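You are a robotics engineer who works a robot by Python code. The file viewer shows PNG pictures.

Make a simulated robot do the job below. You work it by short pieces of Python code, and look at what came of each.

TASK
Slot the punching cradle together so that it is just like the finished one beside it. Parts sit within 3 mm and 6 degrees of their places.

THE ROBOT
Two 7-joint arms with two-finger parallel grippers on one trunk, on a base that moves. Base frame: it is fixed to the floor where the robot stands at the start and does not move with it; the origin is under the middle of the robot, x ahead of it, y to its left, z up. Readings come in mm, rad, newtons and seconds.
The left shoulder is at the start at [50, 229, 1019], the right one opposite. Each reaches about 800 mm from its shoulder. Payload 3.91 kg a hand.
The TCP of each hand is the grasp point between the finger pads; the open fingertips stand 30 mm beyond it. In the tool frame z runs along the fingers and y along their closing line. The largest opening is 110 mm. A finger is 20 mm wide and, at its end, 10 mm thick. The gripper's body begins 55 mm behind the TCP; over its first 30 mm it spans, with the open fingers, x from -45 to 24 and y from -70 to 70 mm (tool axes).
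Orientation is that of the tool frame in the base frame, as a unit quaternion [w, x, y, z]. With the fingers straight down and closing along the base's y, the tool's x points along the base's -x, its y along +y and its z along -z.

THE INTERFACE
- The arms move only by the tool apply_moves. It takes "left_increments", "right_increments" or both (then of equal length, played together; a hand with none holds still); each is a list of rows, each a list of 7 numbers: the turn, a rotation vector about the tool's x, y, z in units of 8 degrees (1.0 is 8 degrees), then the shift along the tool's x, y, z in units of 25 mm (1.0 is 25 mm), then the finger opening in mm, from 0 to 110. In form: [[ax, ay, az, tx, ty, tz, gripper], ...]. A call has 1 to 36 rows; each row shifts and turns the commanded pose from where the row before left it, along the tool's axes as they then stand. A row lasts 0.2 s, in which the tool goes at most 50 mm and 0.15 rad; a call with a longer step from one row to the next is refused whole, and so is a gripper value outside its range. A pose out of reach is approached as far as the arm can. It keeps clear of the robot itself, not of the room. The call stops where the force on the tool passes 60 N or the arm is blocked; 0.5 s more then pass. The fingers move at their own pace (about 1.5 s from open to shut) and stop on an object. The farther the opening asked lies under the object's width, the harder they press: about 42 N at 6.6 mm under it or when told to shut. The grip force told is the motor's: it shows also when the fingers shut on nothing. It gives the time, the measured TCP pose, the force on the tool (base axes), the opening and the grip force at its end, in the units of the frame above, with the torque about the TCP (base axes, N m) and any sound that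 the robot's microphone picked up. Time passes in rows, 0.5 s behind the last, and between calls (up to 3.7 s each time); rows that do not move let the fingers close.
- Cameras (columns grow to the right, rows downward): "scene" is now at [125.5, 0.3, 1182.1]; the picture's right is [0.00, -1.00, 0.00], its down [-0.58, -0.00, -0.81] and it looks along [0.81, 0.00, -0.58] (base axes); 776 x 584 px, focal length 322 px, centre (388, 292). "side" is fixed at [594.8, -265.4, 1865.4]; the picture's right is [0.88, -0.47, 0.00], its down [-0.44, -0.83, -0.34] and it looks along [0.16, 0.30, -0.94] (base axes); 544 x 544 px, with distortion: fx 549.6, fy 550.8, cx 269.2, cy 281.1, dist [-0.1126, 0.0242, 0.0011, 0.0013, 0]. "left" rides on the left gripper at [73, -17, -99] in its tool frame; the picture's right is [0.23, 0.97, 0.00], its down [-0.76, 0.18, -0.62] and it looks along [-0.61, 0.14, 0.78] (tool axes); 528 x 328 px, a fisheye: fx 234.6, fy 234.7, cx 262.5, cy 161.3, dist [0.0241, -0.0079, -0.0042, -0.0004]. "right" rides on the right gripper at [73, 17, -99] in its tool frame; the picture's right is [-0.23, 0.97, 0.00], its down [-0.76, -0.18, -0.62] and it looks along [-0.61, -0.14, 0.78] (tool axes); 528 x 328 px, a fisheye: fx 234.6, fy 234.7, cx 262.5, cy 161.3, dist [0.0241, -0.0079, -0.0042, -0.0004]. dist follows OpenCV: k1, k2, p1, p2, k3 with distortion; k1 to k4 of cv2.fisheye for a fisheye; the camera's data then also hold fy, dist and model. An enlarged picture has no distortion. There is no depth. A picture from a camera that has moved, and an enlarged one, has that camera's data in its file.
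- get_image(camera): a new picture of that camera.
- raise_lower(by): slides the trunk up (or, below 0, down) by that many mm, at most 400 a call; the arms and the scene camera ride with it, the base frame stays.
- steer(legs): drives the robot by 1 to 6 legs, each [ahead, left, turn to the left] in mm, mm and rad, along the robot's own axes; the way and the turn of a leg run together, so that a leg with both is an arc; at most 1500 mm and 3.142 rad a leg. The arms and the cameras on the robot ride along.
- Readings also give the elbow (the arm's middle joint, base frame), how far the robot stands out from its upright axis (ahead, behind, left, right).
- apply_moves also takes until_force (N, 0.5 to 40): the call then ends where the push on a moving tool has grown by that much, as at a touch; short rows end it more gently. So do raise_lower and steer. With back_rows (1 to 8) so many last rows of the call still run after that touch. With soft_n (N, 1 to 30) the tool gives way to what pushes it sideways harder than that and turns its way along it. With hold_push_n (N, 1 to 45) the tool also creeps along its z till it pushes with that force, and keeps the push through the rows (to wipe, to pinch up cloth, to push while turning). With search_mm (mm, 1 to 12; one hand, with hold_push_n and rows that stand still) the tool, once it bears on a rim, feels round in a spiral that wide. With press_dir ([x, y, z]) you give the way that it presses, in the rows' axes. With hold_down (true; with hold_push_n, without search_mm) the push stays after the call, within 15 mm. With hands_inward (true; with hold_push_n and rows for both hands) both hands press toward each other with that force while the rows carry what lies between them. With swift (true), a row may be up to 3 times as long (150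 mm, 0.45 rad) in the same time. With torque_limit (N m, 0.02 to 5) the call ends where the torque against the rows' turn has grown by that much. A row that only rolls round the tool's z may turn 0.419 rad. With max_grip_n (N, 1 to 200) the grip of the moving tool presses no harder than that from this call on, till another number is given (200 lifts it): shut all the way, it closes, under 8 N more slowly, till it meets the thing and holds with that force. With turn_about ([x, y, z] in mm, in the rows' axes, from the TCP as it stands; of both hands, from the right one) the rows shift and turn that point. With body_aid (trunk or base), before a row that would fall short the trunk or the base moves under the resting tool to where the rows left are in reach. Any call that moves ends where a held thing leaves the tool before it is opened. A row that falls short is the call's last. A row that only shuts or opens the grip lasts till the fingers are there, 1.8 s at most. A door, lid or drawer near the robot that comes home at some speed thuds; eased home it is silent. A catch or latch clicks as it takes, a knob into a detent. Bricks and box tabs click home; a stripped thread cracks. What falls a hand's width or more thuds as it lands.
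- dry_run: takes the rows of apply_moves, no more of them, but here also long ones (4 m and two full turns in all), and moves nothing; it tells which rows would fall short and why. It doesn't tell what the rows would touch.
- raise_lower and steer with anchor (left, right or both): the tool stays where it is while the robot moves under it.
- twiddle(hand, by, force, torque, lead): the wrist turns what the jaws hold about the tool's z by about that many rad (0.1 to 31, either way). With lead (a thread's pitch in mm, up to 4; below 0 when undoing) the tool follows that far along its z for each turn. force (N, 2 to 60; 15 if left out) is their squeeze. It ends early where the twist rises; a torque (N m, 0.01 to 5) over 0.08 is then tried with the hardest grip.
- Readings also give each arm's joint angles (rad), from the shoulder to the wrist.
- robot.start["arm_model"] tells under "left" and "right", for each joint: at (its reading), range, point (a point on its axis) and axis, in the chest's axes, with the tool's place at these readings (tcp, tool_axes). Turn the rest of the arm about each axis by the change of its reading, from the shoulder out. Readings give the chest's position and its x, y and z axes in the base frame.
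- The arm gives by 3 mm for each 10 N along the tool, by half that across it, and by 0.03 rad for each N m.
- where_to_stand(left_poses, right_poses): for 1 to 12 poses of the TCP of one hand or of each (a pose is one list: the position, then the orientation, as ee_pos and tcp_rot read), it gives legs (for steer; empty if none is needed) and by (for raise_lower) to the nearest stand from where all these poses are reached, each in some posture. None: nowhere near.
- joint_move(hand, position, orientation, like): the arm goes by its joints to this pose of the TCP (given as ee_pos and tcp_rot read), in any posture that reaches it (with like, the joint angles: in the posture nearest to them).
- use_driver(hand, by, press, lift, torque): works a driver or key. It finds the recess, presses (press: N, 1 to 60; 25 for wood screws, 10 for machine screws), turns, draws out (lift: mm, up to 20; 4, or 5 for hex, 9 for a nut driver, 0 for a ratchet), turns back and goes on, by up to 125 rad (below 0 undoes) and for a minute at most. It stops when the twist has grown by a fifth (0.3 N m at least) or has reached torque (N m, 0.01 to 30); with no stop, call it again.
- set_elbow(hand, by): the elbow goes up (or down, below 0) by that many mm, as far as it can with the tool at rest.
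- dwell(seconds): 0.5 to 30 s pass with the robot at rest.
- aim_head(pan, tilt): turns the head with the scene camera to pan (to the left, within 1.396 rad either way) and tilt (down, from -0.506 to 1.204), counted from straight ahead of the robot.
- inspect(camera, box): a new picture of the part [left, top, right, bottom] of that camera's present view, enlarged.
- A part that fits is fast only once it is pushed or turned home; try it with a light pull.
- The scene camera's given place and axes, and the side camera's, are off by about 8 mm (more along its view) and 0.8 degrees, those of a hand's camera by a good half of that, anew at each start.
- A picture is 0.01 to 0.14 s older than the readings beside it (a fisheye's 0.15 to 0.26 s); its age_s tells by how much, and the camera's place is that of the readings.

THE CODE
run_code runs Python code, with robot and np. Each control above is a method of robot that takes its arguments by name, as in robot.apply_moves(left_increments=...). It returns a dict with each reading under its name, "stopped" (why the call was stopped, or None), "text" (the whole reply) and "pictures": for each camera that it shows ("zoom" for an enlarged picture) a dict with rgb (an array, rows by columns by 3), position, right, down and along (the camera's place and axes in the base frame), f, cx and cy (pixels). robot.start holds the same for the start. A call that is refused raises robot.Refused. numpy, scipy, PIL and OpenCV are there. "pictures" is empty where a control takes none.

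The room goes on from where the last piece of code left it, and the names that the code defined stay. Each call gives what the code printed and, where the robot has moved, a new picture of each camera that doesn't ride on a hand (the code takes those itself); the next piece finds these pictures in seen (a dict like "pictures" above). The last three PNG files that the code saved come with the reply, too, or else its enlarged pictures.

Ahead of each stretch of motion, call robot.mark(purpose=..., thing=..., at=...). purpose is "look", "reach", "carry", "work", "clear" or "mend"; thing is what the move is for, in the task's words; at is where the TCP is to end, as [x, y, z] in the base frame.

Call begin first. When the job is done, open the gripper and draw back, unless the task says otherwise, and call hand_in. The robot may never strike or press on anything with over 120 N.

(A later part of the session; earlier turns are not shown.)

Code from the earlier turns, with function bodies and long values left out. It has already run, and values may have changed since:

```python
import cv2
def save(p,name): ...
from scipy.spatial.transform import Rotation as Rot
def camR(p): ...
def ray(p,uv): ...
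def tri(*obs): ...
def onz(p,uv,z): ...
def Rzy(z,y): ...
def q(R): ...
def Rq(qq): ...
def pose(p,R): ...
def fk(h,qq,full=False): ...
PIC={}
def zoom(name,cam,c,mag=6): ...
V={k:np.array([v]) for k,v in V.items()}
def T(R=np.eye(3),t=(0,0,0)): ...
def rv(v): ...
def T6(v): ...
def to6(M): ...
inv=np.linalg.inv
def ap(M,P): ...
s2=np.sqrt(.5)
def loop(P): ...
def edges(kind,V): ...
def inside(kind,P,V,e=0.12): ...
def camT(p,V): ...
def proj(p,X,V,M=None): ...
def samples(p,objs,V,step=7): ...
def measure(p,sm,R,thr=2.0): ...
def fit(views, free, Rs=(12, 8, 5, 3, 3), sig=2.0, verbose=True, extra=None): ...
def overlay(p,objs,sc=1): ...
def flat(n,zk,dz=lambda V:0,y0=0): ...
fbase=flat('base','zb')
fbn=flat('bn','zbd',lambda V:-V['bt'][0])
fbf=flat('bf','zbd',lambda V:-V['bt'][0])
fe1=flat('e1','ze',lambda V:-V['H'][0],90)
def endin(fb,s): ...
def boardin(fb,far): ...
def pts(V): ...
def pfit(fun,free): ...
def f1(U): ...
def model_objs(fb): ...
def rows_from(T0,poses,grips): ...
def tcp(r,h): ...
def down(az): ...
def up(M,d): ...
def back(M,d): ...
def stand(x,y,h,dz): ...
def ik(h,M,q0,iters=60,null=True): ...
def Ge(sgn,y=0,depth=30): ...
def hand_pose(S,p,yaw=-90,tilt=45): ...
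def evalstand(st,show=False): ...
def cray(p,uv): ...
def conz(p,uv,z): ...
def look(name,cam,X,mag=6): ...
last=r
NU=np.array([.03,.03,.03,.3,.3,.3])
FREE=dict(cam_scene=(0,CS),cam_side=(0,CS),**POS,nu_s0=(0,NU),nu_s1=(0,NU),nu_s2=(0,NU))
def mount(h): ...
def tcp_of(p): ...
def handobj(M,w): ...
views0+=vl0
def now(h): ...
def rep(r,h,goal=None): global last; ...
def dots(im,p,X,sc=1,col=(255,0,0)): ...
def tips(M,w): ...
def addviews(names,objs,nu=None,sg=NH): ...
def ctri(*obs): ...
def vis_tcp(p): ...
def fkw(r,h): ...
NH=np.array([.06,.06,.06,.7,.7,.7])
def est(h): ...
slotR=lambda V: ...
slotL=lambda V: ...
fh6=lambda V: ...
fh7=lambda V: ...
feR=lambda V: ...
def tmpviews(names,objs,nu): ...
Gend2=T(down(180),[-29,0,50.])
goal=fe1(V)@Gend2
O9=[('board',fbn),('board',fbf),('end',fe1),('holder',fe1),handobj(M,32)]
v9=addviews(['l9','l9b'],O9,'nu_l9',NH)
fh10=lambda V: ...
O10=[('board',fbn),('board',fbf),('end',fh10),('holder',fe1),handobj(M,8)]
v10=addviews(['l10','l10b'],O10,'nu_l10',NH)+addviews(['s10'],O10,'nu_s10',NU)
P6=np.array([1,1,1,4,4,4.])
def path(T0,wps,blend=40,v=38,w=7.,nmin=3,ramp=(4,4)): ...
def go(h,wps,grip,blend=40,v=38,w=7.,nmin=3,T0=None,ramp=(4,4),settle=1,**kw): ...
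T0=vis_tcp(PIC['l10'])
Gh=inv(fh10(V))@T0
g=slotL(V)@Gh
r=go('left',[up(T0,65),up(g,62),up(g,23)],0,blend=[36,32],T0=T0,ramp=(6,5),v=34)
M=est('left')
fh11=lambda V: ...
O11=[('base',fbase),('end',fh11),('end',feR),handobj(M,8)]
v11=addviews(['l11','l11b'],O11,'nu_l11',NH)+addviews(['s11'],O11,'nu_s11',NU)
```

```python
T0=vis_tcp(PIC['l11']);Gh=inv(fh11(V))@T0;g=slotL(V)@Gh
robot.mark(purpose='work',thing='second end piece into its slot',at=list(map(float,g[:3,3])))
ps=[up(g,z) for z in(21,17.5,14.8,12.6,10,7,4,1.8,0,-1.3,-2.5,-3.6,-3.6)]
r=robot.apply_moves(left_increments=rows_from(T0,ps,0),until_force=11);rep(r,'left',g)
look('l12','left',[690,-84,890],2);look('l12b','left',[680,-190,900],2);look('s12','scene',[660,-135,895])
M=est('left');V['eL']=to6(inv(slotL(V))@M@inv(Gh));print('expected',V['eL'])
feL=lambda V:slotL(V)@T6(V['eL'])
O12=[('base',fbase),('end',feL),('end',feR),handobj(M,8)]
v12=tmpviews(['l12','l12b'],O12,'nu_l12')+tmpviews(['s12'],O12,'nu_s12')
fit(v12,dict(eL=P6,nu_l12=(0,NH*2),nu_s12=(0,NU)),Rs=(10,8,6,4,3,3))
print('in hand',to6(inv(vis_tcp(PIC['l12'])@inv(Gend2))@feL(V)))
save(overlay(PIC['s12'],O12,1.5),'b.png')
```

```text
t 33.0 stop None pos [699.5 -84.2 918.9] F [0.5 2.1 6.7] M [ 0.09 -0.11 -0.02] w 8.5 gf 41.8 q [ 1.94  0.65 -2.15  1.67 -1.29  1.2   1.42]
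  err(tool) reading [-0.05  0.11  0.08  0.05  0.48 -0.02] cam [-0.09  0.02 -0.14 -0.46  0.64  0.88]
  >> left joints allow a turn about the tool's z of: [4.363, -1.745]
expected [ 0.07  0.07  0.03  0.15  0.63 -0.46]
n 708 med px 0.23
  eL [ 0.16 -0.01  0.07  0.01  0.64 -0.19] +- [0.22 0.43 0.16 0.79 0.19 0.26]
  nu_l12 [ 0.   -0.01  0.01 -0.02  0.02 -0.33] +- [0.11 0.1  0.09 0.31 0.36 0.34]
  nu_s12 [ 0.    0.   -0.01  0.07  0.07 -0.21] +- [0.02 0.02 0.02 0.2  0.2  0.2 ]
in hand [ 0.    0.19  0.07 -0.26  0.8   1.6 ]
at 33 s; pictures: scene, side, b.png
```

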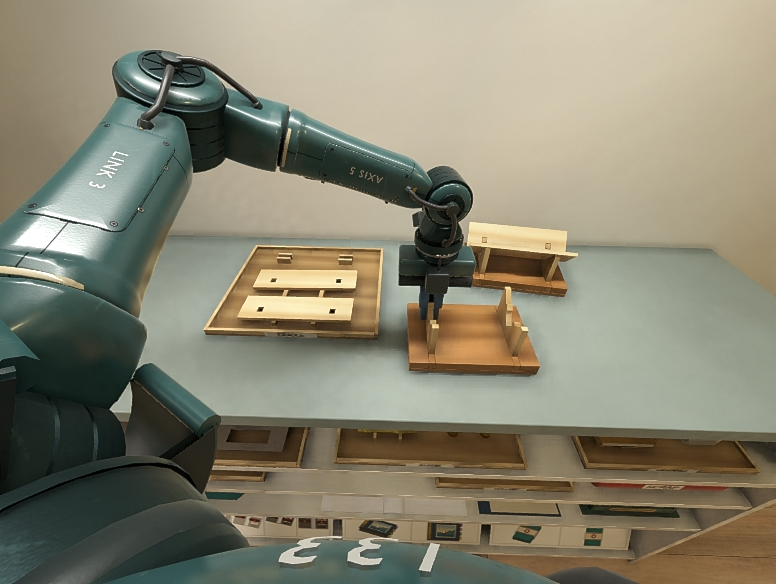

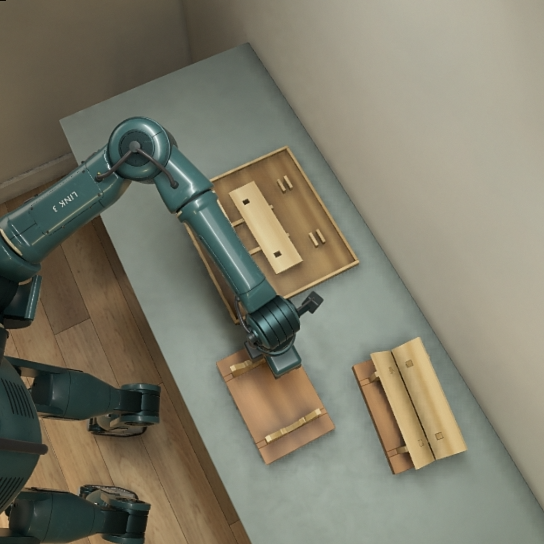

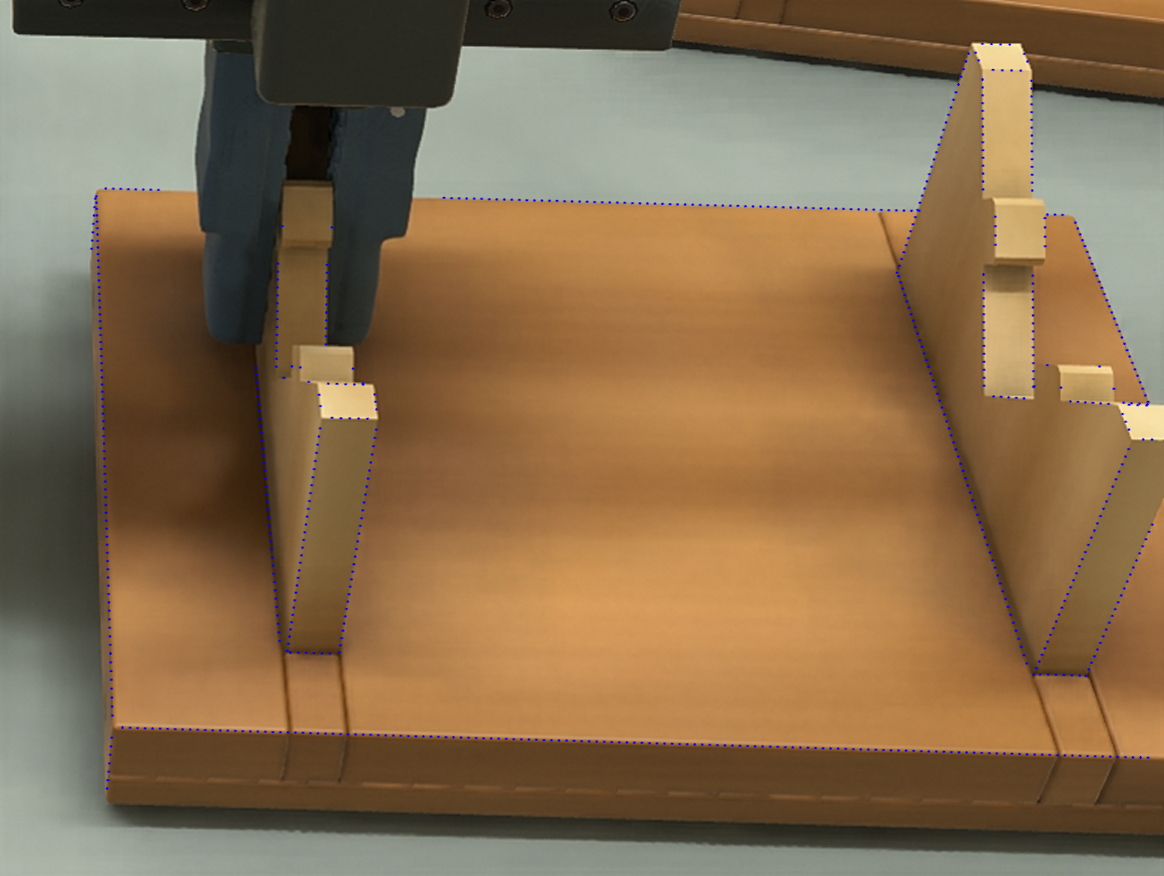

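```python
robot.mark(purpose='clear',thing='second end piece',at=list(map(float,g[:3,3])))
r=robot.apply_moves(left_increments=[[0,0,0,0,-.3/25,-1.5/25,0],[0,0,0,0,-.3/25,-1/25,0],[0,0,0,0,0,0,0],[0,0,0,0,0,0,34]]);rep(r,'left',g)
look('l13','left',[690,-84,890],2);look('l13b','left',[680,-190,900],2);look('s13','scene',[660,-140,895]);look('s13t','scene',[780,150,880])
O13=[('base',fbase),('end',feL),('end',feR),handobj(est('left'),34)]
v13=tmpviews(['l13','l13b'],O13,'nu_l13')+tmpviews(['s13'],O13,'nu_s13')
fit(v13,dict(eL=P6,nu_l13=(0,NH*2),nu_s13=(0,NU)),Rs=(6,4,3,3))
print('vis',to6(inv(g)@vis_tcp(PIC['l13'])))
save(overlay(PIC['s13'],O13,1.5),'a.png');save(cv2.resize(PIC['s13t']['rgb'],None,fx=2,fy=2,interpolation=cv2.INTER_CUBIC),'b.png')
for uv in [(447,238),(459,264),(563,458),(577,485),(527,201),(655,412),(226,341),(341,560)]:
    X=conz(PIC['d0_bn'],np.array(uv)/1.5,V['zbd'][0]-6);print(ap(inv(fbn(V)),X),ap(inv(fbf(V)),X))
```

```text
t 34.3 stop None pos [698.9 -83.3 918.2] F [-0.2 -0.4  0.3] M [ 0.   -0.01  0.01] w 33.8 gf 0.1 q [ 1.94  0.65 -2.15  1.68 -1.29  1.2   1.42]
  err(tool) reading [-0.28 -0.23 -0.03 -0.57 -0.4   0.68] cam [-0.32 -0.15 -0.12  0.93  0.18  1.48]
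  >> left_mean force: [0.11, -0.06, 0.48]
  >> right_mean force: [0.25, -0.11, -0.15]
  >> left joints allow a turn about the tool's z of: [4.363, -1.745]
n 846 med px 0.28
  eL [ 0.2  -0.1  -0.1   0.06  0.51 -0.12] +- [0.19 0.35 0.11 0.63 0.17 0.24]
  nu_l13 [ 0.01 -0.08  0.04 -1.4   0.48  0.48] +- [0.11 0.1  0.08 0.28 0.33 0.32]
  nu_s13 [ 0.    0.   -0.01  0.05  0.03 -0.25] +- [0.02 0.02 0.02 0.2  0.2  0.2 ]
vis [-0.29 -0.15 -0.04 -0.07 -1.19  1.58]
[31.3  38.88  0.05] [-53.02  39.17   0.05]
[30.77 30.61  0.05] [-53.76  30.91   0.05]
[ 30.29 -31.65   0.05] [-55.85 -31.32   0.05]
[ 30.11 -40.09   0.05] [-56.24 -39.75   0.05]
[54.95 38.87  0.05] [-29.38  38.55   0.05]
[ 57.41 -31.06   0.05] [-28.72 -31.43   0.05]
[-33.32  38.7    0.05] [-117.61   40.65    0.05]
[-33.17 -30.81   0.05] [-119.26  -28.84    0.05]
at 34 s; pictures: scene, side, a.png, b.png
```

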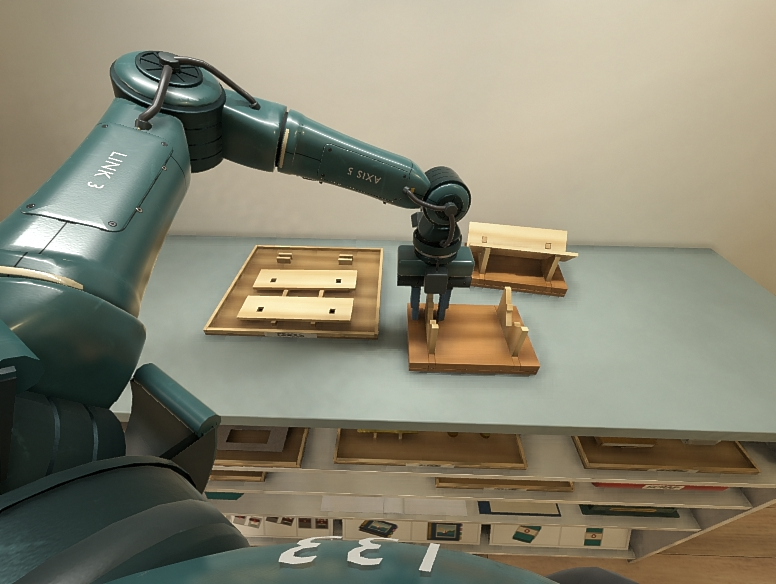

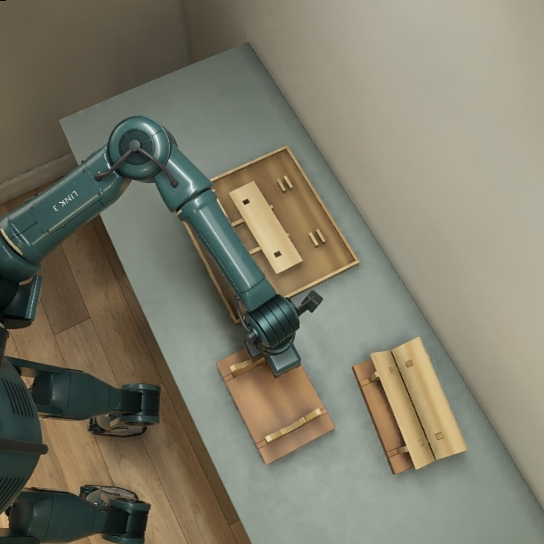

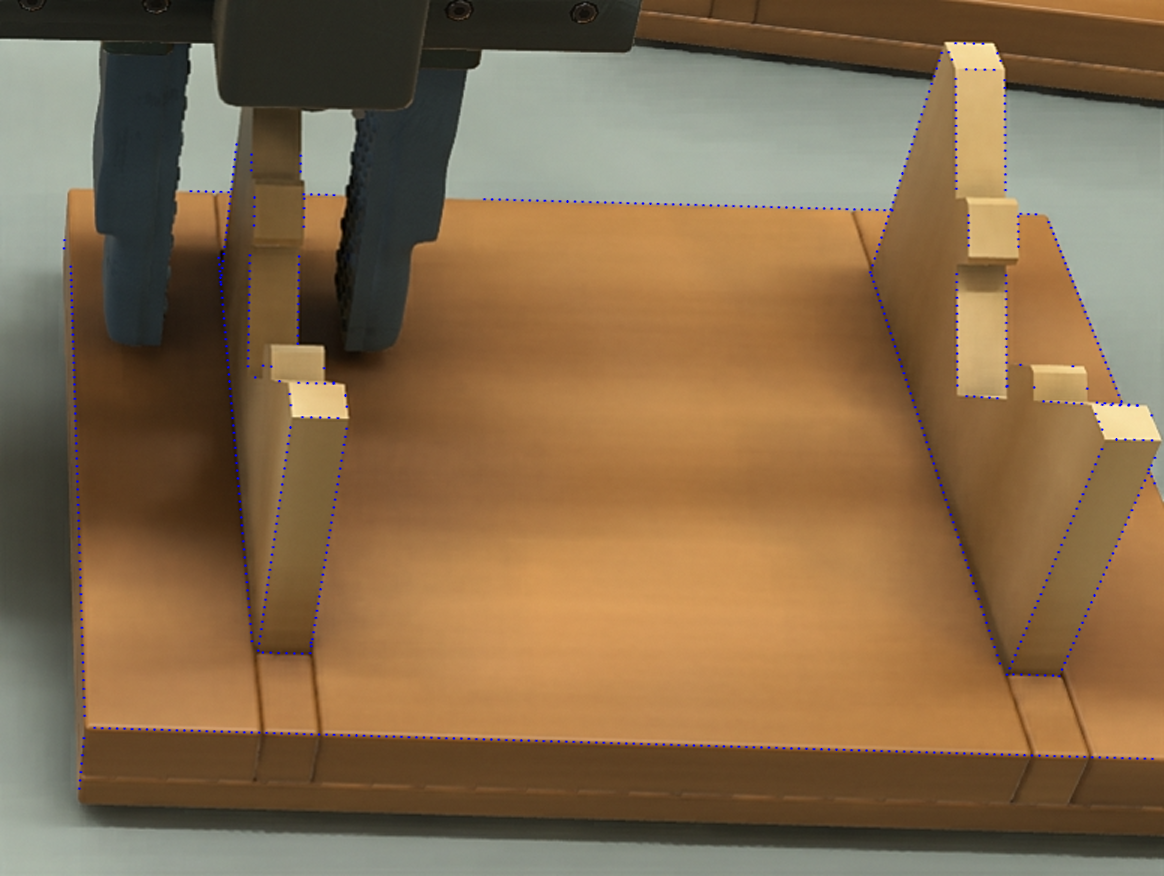

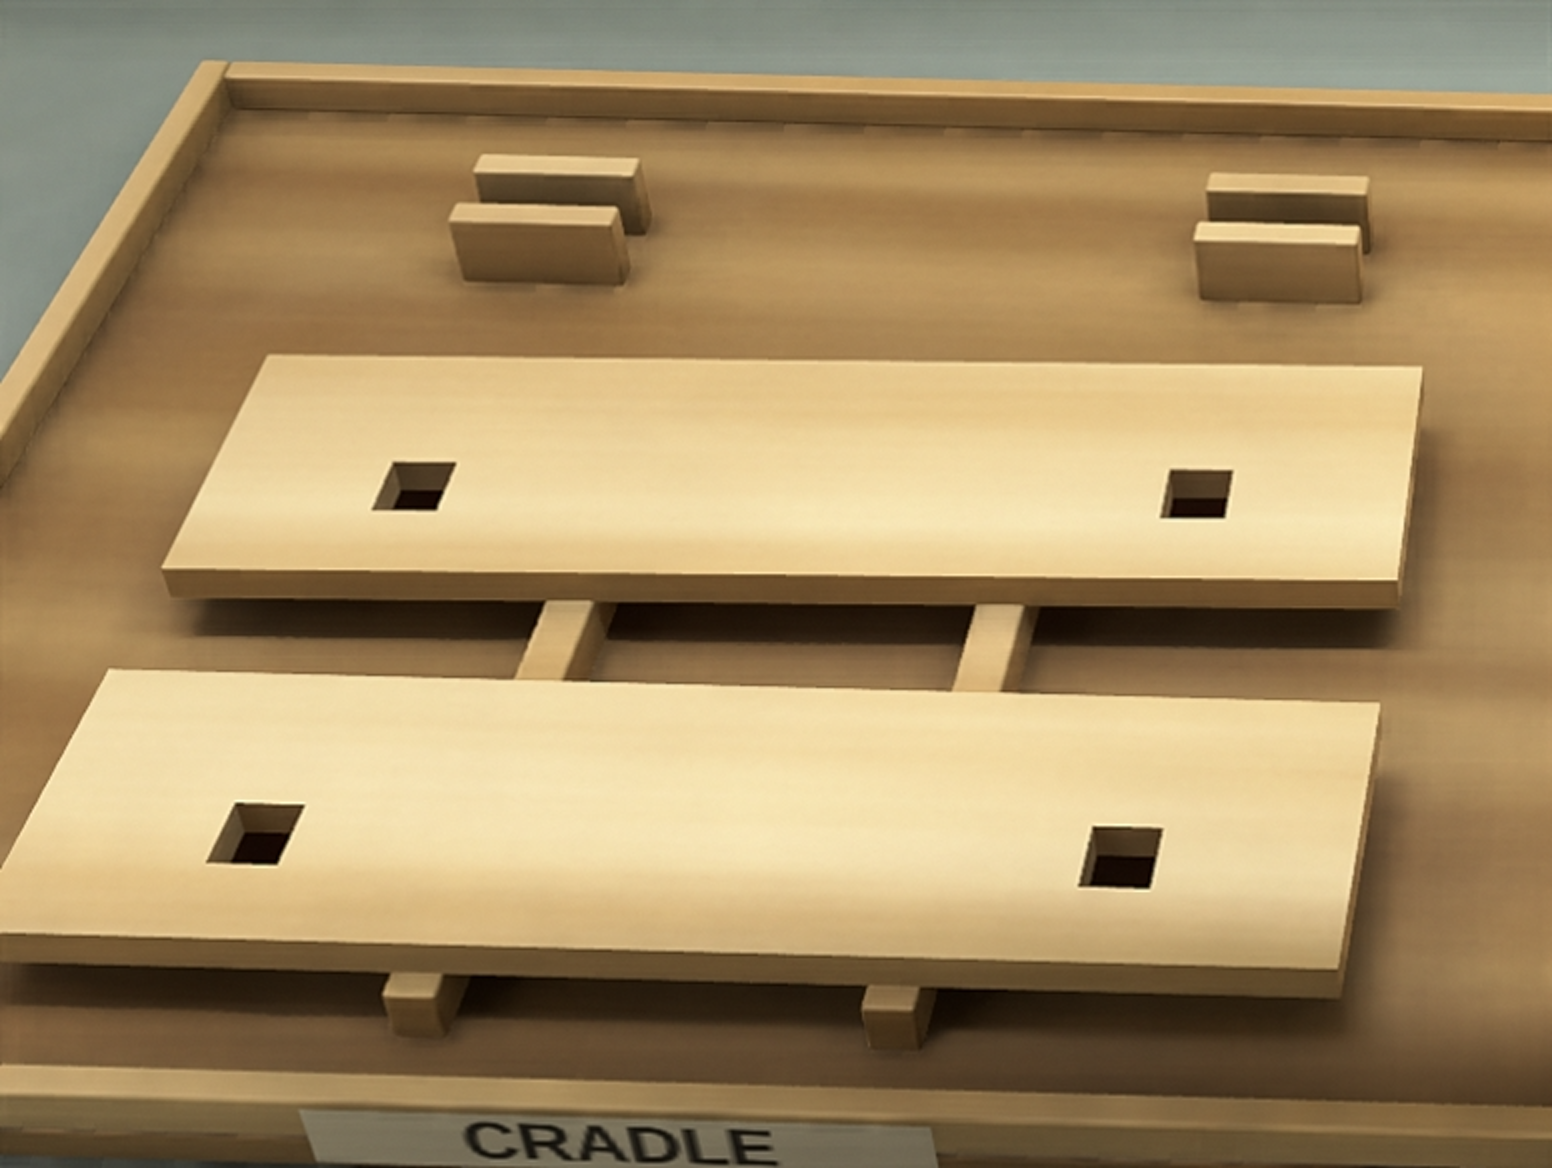

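```python
Gb=T(down(270),[0,0,24.5])
goal=fbf(V)@Gb;T0=est('left')
robot.mark(purpose='reach',thing='first board',at=list(map(float,goal[:3,3])))
r=go('left',[up(T0,100),up(goal,85),up(goal,3)],lambda n:[34]*4+list(np.linspace(40,74,5))+[74]*(n-9),blend=[42,50],T0=T0,ramp=(3,5))
look('l14','left',[811,130,880],1.7);look('s14','scene',[790,150,885]);look('s14b','scene',[660,-150,900],5.6);look('d14L','side',[668,-110,895]);look('d14R','side',[668,-190,895])
M=est('left');O14=[('board',fbn),('board',fbf),handobj(M,74)]
v14=addviews(['l14'],O14,'nu_l14',NH)
fit(v14,dict(nu_l14=(0,NH*3)),Rs=(10,8,6,4,3))
print('vis',to6(inv(goal)@vis_tcp(PIC['l14'])))
Ob=[('base',fbase),('end',feR),('end',feL)]
vb=tmpviews(['s14b'],Ob,'nu_s14')+[(PIC['d14L'],Ob),(PIC['d14R'],Ob)]
keep=V['base'].copy();fit(vb,dict(eR=P6,eL=P6,base=3,nu_s14=(0,NU)),Rs=(4,3,3));print(keep);V['base']=keep
save(overlay(PIC['l14'],O14,1.5),'a.png');save(PIC['s14'],'b.png');save(np.hstack([overlay(PIC[k],Ob,1.5) for k in('d14L','d14R')]),'c.png')
```

```text
t 38.6 stop None pos [811.4 150.2 904.7] F [0.1 0.  0.2] M [-0.03  0.01  0.  ] w 74.2 gf 0.1 q [ 1.94  1.21 -2.16  1.54 -1.44  1.34 -0.73]
  err(tool) reading [-0.08 -0.41  0.11 -0.18 -0.5  -2.24] cam [-0.08 -0.36  0.01 -0.62 -0.22  0.78]
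  >> left joints allow a turn about the tool's z of: [2.269, -3.665]
n 225 med px 0.21
  nu_l14 [ 0.01  0.27 -0.26  0.09  1.86 -3.48] +- [0.15 0.12 0.12 0.33 0.41 0.25]
vis [-0.13 -0.34 -0.37  0.25  0.25 -6.09]
n 1230 med px 0.29
  eR [ 0.08  0.02  0.44 -0.21  0.2  -0.1 ] +- [0.17 0.19 0.08 0.26 0.17 0.19]
  eL [-0.01 -0.02 -0.11 -0.05  0.39 -0.29] +- [0.17 0.2  0.08 0.24 0.17 0.24]
  base [ 668.75 -148.6    -1.32] +- [0.05 0.05 0.04]
  nu_s14 [ 0.   -0.01  0.01 -0.11  0.18 -0.18] +- [0.02 0.02 0.03 0.2  0.2  0.21]
[ 668.82 -148.9    -1.28]
at 39 s; pictures: scene, side, a.png, b.png, c.png
```

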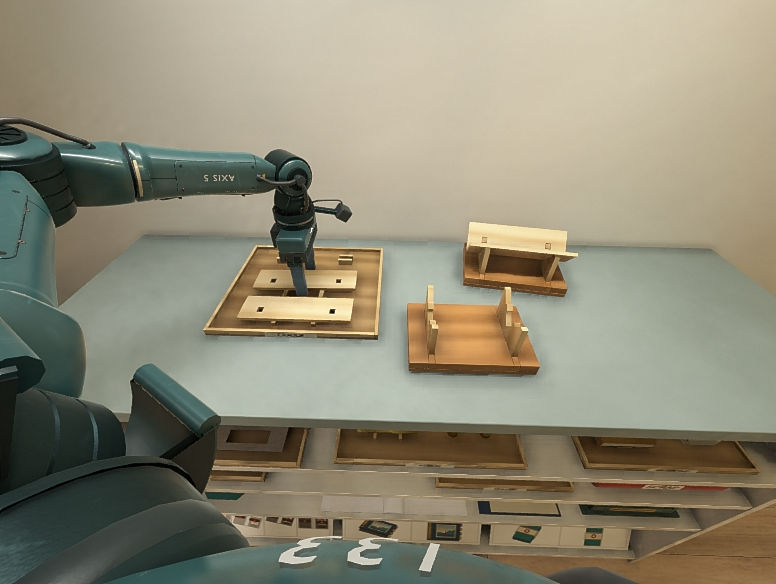

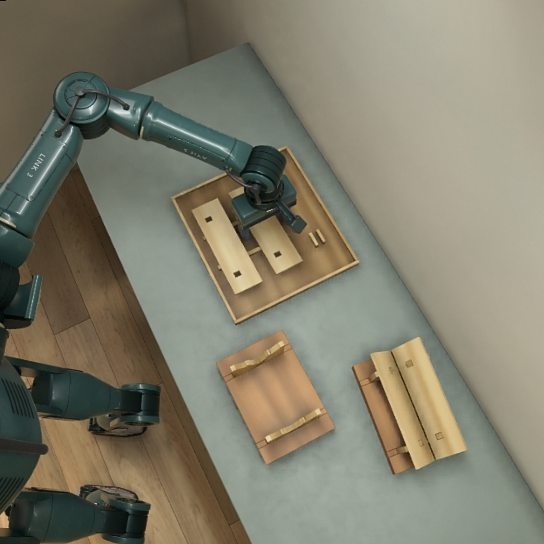

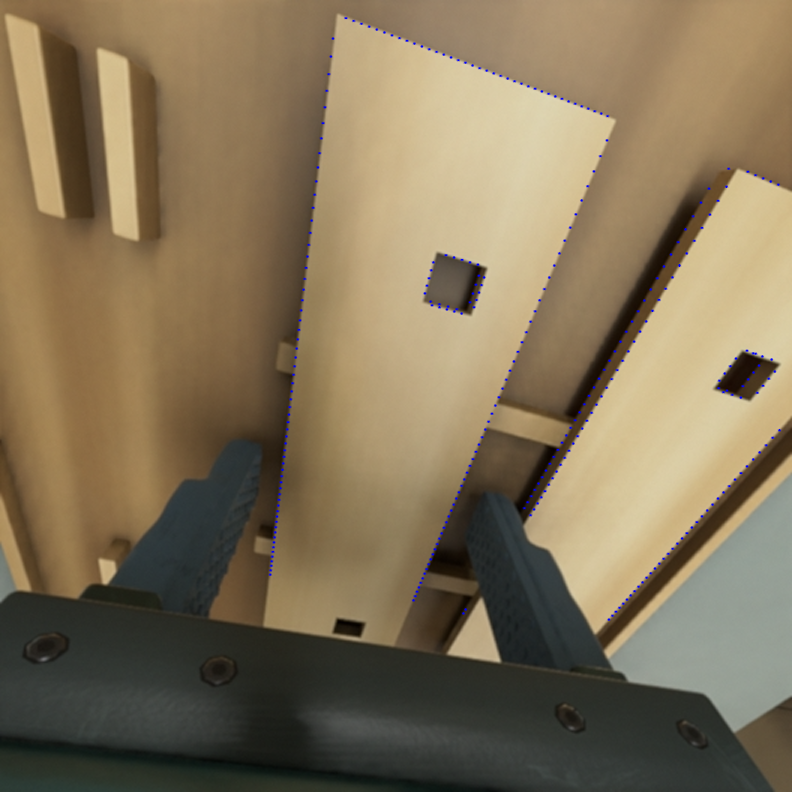

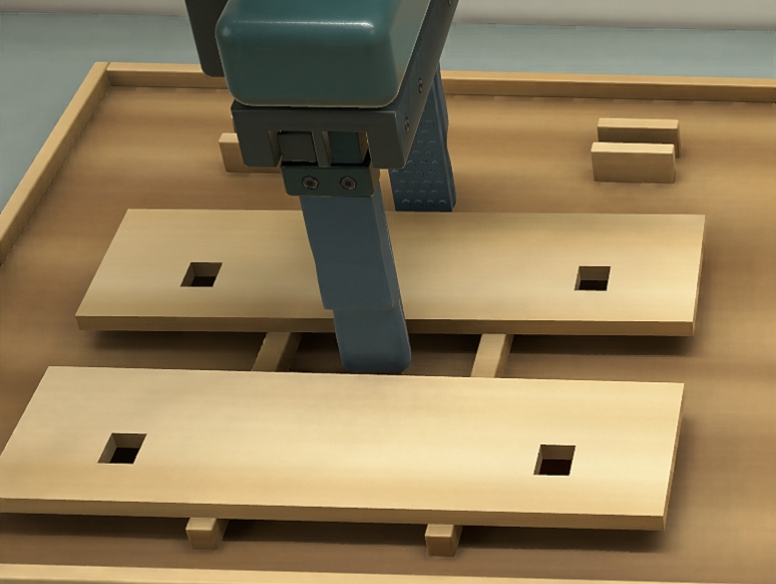

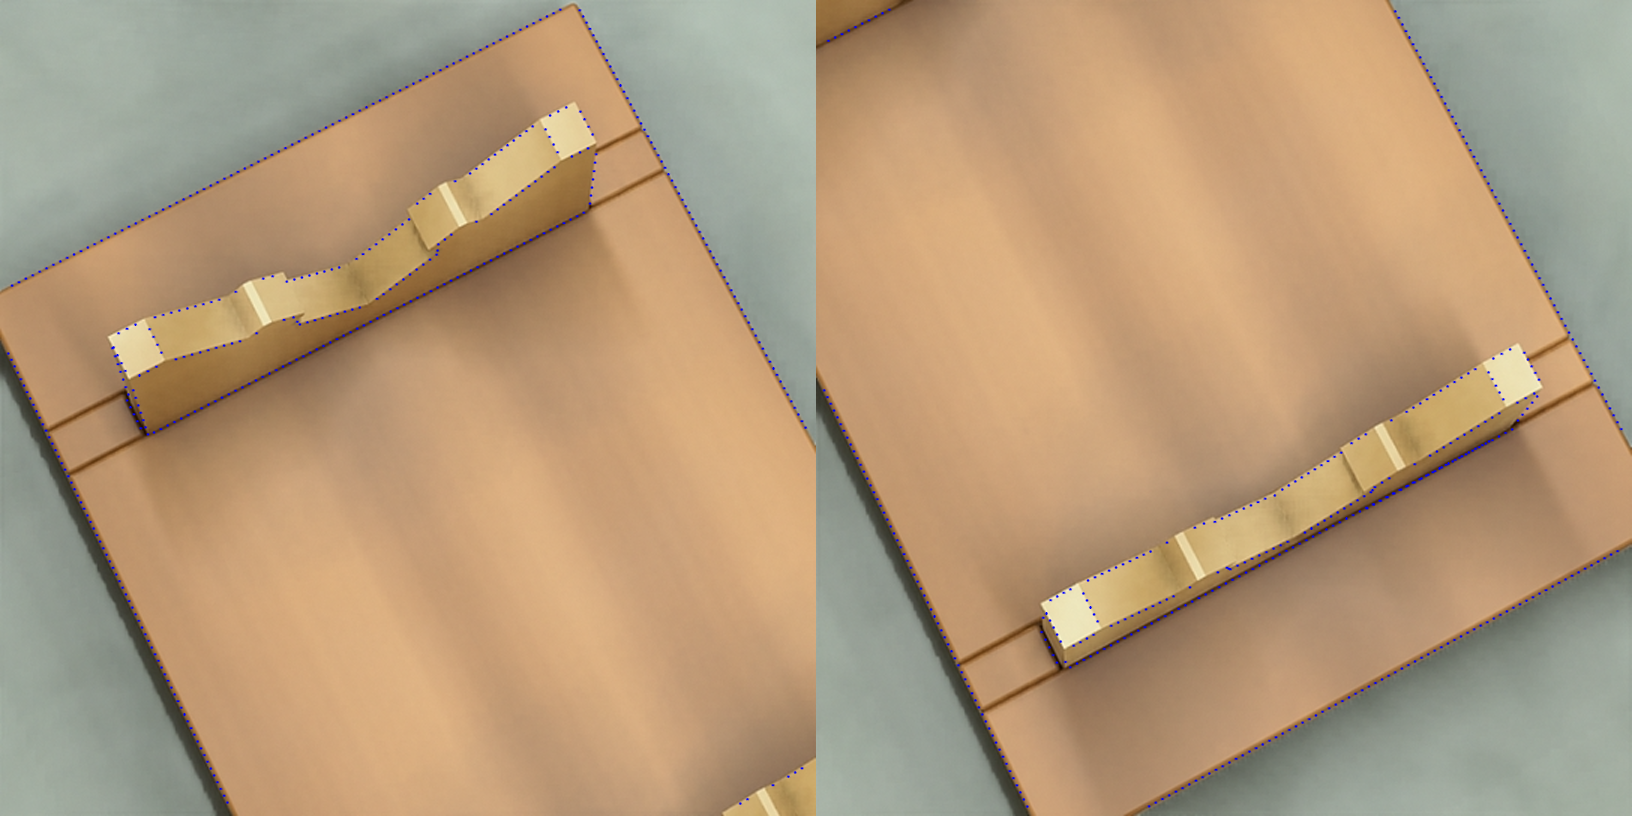

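```python
views0[:]=[v for v in views0 if v[0].get('nu') not in('nu_l14',)];FREE.pop('nu_l14')
r=robot.apply_moves(left_increments=[[0,.2/8,.05/8,0,0,3/25,74],[0,.15/8,0,0,0,1.5/25,66],[0,0,0,0,0,0,45],[0,0,0,0,0,0,45],[0,0,0,0,0,0,45]]);rep(r,'left',goal)
look('l15','left',[811,130,880],1.7);look('s15','scene',[790,150,885]);look('d15','side',[780,100,880])
V['h15']=np.zeros(6);fh15=lambda V:fbf(V)@T6(V['h15'])
M=est('left');O15=[('board',fbn),('board',fh15),handobj(M,58)]
v15=addviews(['l15'],O15,'nu_l15',NH)+addviews(['s15'],O15,'nu_s15',NU)+addviews(['d15'],O15)
FREE['h15']=P6;FREE['h11']=P6
fit(v15,dict(h15=P6,nu_l15=(0,NH*3),nu_s15=(0,NU)),Rs=(10,8,6,4,3))
print('vis',to6(inv(goal)@vis_tcp(PIC['l15'])),'in hand',to6(inv(vis_tcp(PIC['l15'])@inv(Gb))@fh15(V)))
save(overlay(PIC['l15'],O15,1.5),'a.png');save(overlay(PIC['s15'],O15,1.5),'b.png')
```

```text
t 40.2 stop None pos [809.7 150.1 899.9] F [0.2 0.1 1.2] M [ 0.02 -0.01  0.  ] w 56.6 gf 42.3 q [ 1.93  1.21 -2.16  1.54 -1.44  1.32 -0.73]
  err(tool) reading [-0.08 -0.41  0.11 -0.09  1.2  -0.44] cam [-0.15 -0.27  0.06  1.62  0.34  1.07]
  >> left_mean force: [-0.32, 0.04, 0.17]
  >> right_mean force: [-0.12, 0.38, 0.09]
  >> left joints allow a turn about the tool's z of: [2.269, -3.665]
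n 1143 med px 0.14
  h15 [-0.04 -0.01 -0.08 -1.12 -0.09  0.22] +- [0.08 0.16 0.09 0.12 0.08 0.13]
  nu_l15 [ 0.06 -0.1  -0.05  0.03  1.56  0.33] +- [0.14 0.13 0.13 0.34 0.38 0.25]
  nu_s15 [ 0.    0.   -0.    0.01 -0.16  0.14] +- [0.02 0.02 0.02 0.22 0.21 0.25]
vis [-0.03 -0.24  0.08  0.29  0.45  0.43] in hand [-0.28 -0.05  0.01 -0.65  0.1   0.64]
at 40 s; pictures: scene, side, a.png, b.png
```

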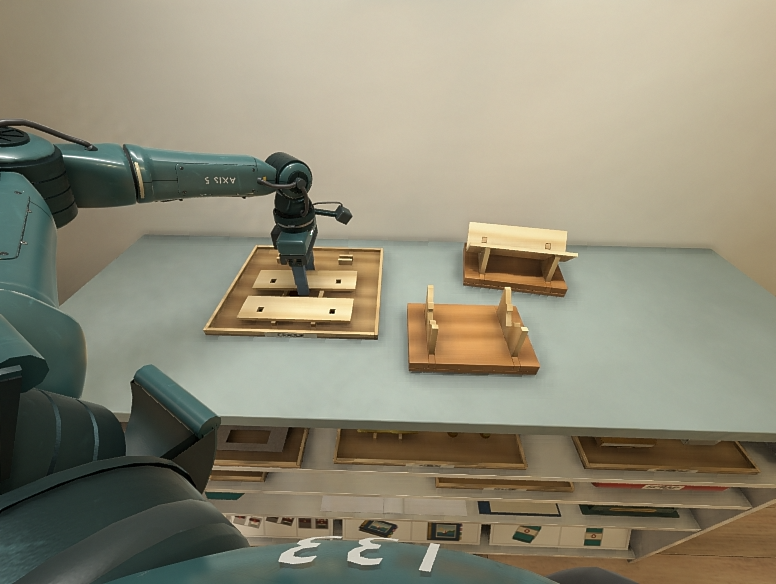

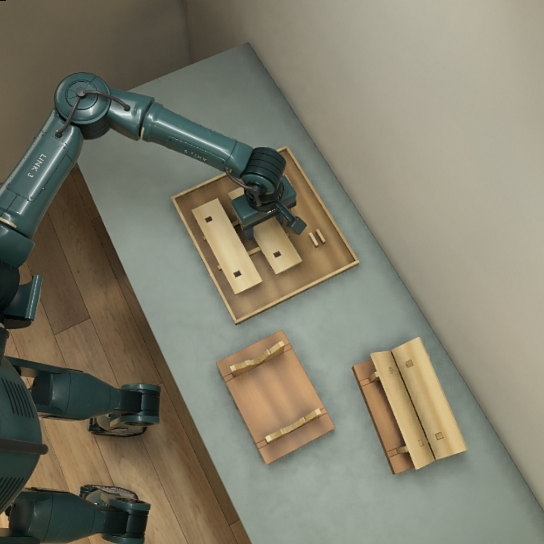

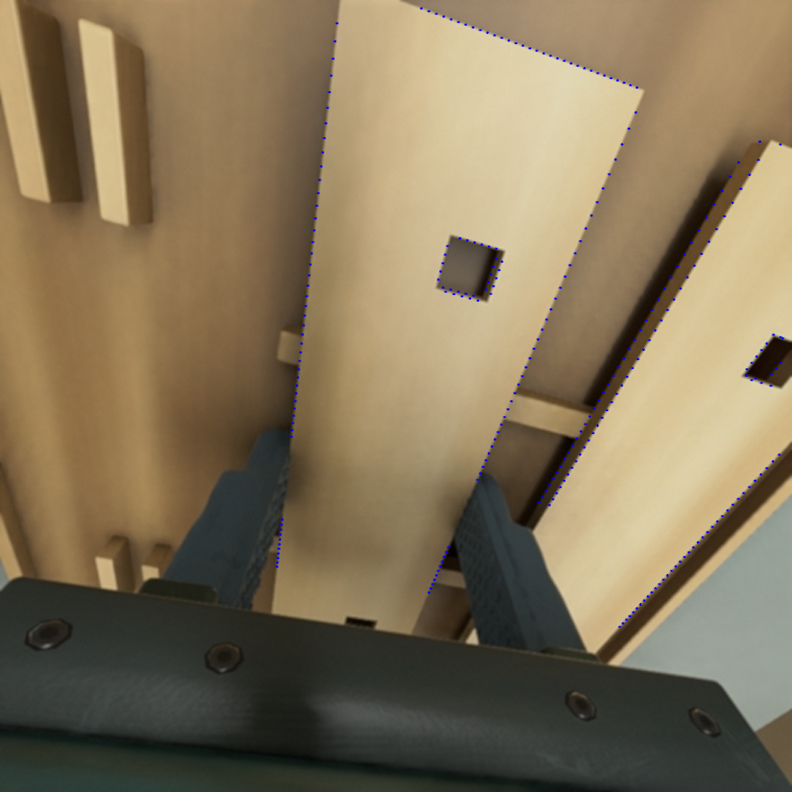

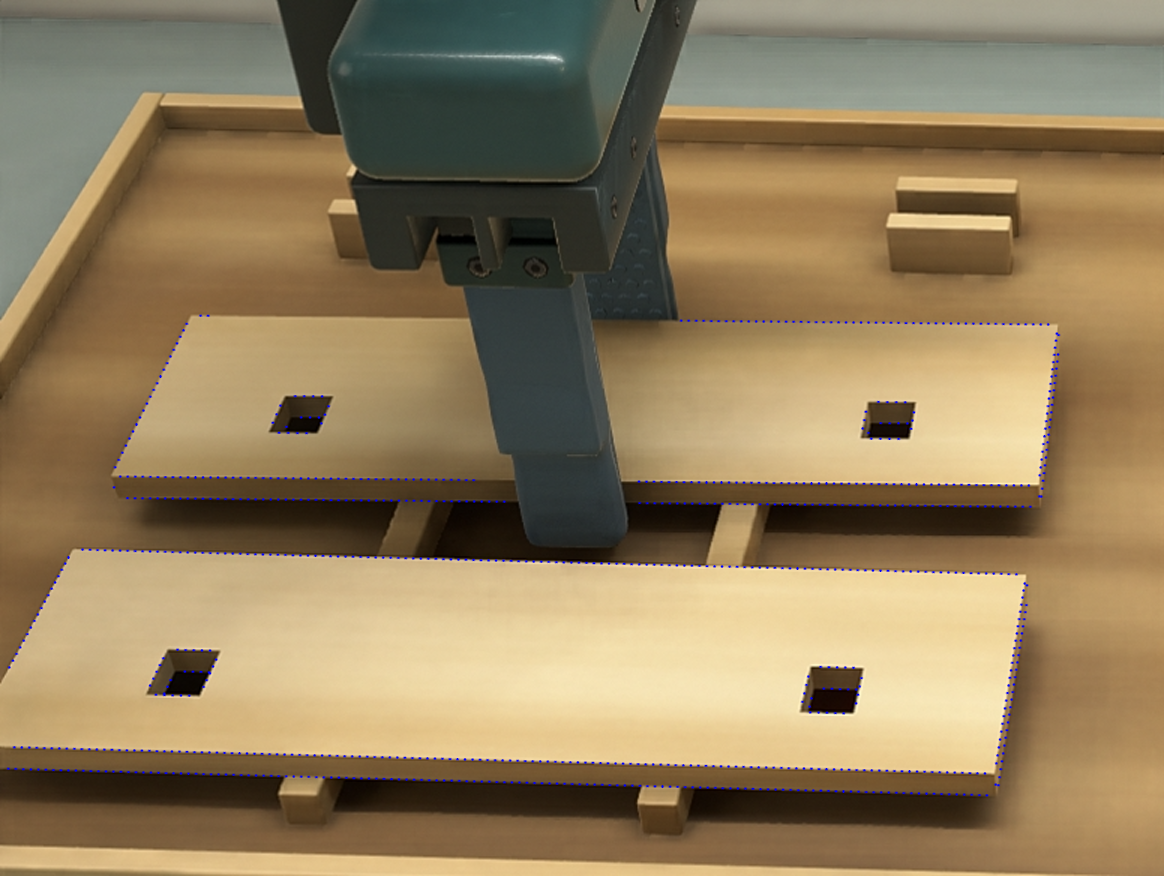

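```python
fit(views0,FREE,Rs=(3,3),verbose=False)
print({k:V[k] for k in('cam_left','cam_scene','base','zb','bn','bf','zbd','h15')})
fit(vb,dict(eR=P6,eL=P6,nu_s14=(0,NU)),Rs=(3,3))
farB=boardin(fbase,True);nearB=boardin(fbase,False)
def tenons(far):
    B=(farB if far else nearB)(V);sx=-1 if far else 1
    return np.array([ap(inv(B)@f(V),[sx*s2*(30-6),0,30+s2*36]) for f in(feL,feR)])
print('far tenon tops in board frame',tenons(True),'near',tenons(False))
T0=vis_tcp(PIC['l15']);Gh=inv(fh15(V))@T0
tgt=farB(V)@T(t=[tenons(True)[:,0].mean()+7,tenons(True)[:,1].mean(),0])
g=tgt@Gh;hov=tgt@T(t=[0.5,0,13])@Gh
robot.mark(purpose='carry',thing='first board',at=list(map(float,g[:3,3])))
r=go('left',[up(T0,115),up(hov,85),hov],45,blend=[70,45],T0=T0,ramp=(5,6),v=34,settle=2)
def shots(n,h,B):
    c=h[0];side=1 if (inv(B)@est(h))[1,0]>0 else -1
    look(c+n,h,ap(B,[-7,side*45,3]),1.8);look(c+n+'b',h,ap(B,[-7,side*65,3]),5);look('s'+n,'scene',[668,-150,915],5);look('d'+n+'L','side',[672,-105,915]);look('d'+n+'R','side',[672,-195,915])
shots('16','left',hov@inv(Gh))
M=est('left');V['h16']=to6(inv(farB(V))@M@inv(Gh));print('expected',V['h16'])
fh16=lambda V:farB(V)@T6(V['h16'])
O16=[('base',fbase),('end',feL),('end',feR),('board',fh16),handobj(M,58)]
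save(np.hstack([overlay(PIC[k],O16,1.5) for k in('l16','l16b')]),'a.png');save(overlay(PIC['s16'],O16,1.5),'b.png');save(np.hstack([overlay(PIC[k],O16,1.5) for k in('d16L','d16R')]),'c.png')
```

```text
{'cam_left': array([0.25, 0.11, 0.09, 1.33, 0.52, 0.56]), 'cam_scene': array([ 0.87,  0.47, -0.63,  2.04, -2.51, -3.53]), 'base': array([ 669.  , -149.23,   -1.3 ]), 'zb': array([883.7]), 'bn': array([725.81, 150.38,  -1.24]), 'bf': array([811.14, 149.65,   0.25]), 'zbd': array([880.98]), 'h15': array([-0.04, -0.01, -0.07, -1.12, -0.09,  0.21])}
n 1245 med px 0.34
  eR [ 0.28  0.06  0.41 -0.08  0.17  0.15] +- [0.12 0.19 0.08 0.25 0.11 0.19]
  eL [ 0.03  0.   -0.14  0.02  0.22 -0.05] +- [0.17 0.2  0.07 0.24 0.17 0.23]
  nu_s14 [ 0.    0.   -0.01 -0.08  0.14 -0.23] +- [0.02 0.02 0.02 0.2  0.2  0.2 ]
far tenon tops in board frame [[ -7.05  64.76   5.98]
 [ -6.87 -64.78   6.1 ]] near [[ -7.02 -64.85   5.95]
 [ -6.92  65.02   6.11]]
t 44.7 stop None pos [ 671.4 -148.6  954.8] F [-0.4  0.  -0.3] M [0.01 0.01 0.03] w 56.6 gf 41.7 q [ 1.96  0.34 -2.12  1.95 -2.05  1.48  0.64]
  err(tool) reading [ 0.05 -0.1  -0.51 -1.24 -2.32 -0.34] cam [ 0.02 -0.17 -0.48  0.14 -0.83 -0.84]
  >> left_mean force: [-0.28, -0.07, -0.49]
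  >> right_mean force: [-0.31, -0.04, -0.56]
  >> left joints allow a turn about the tool's z of: [3.84, -2.793]
expected [ 0.13 -0.04  0.49  2.13  0.59 13.59]
at 45 s; pictures: scene, side, a.png, b.png, c.png
```

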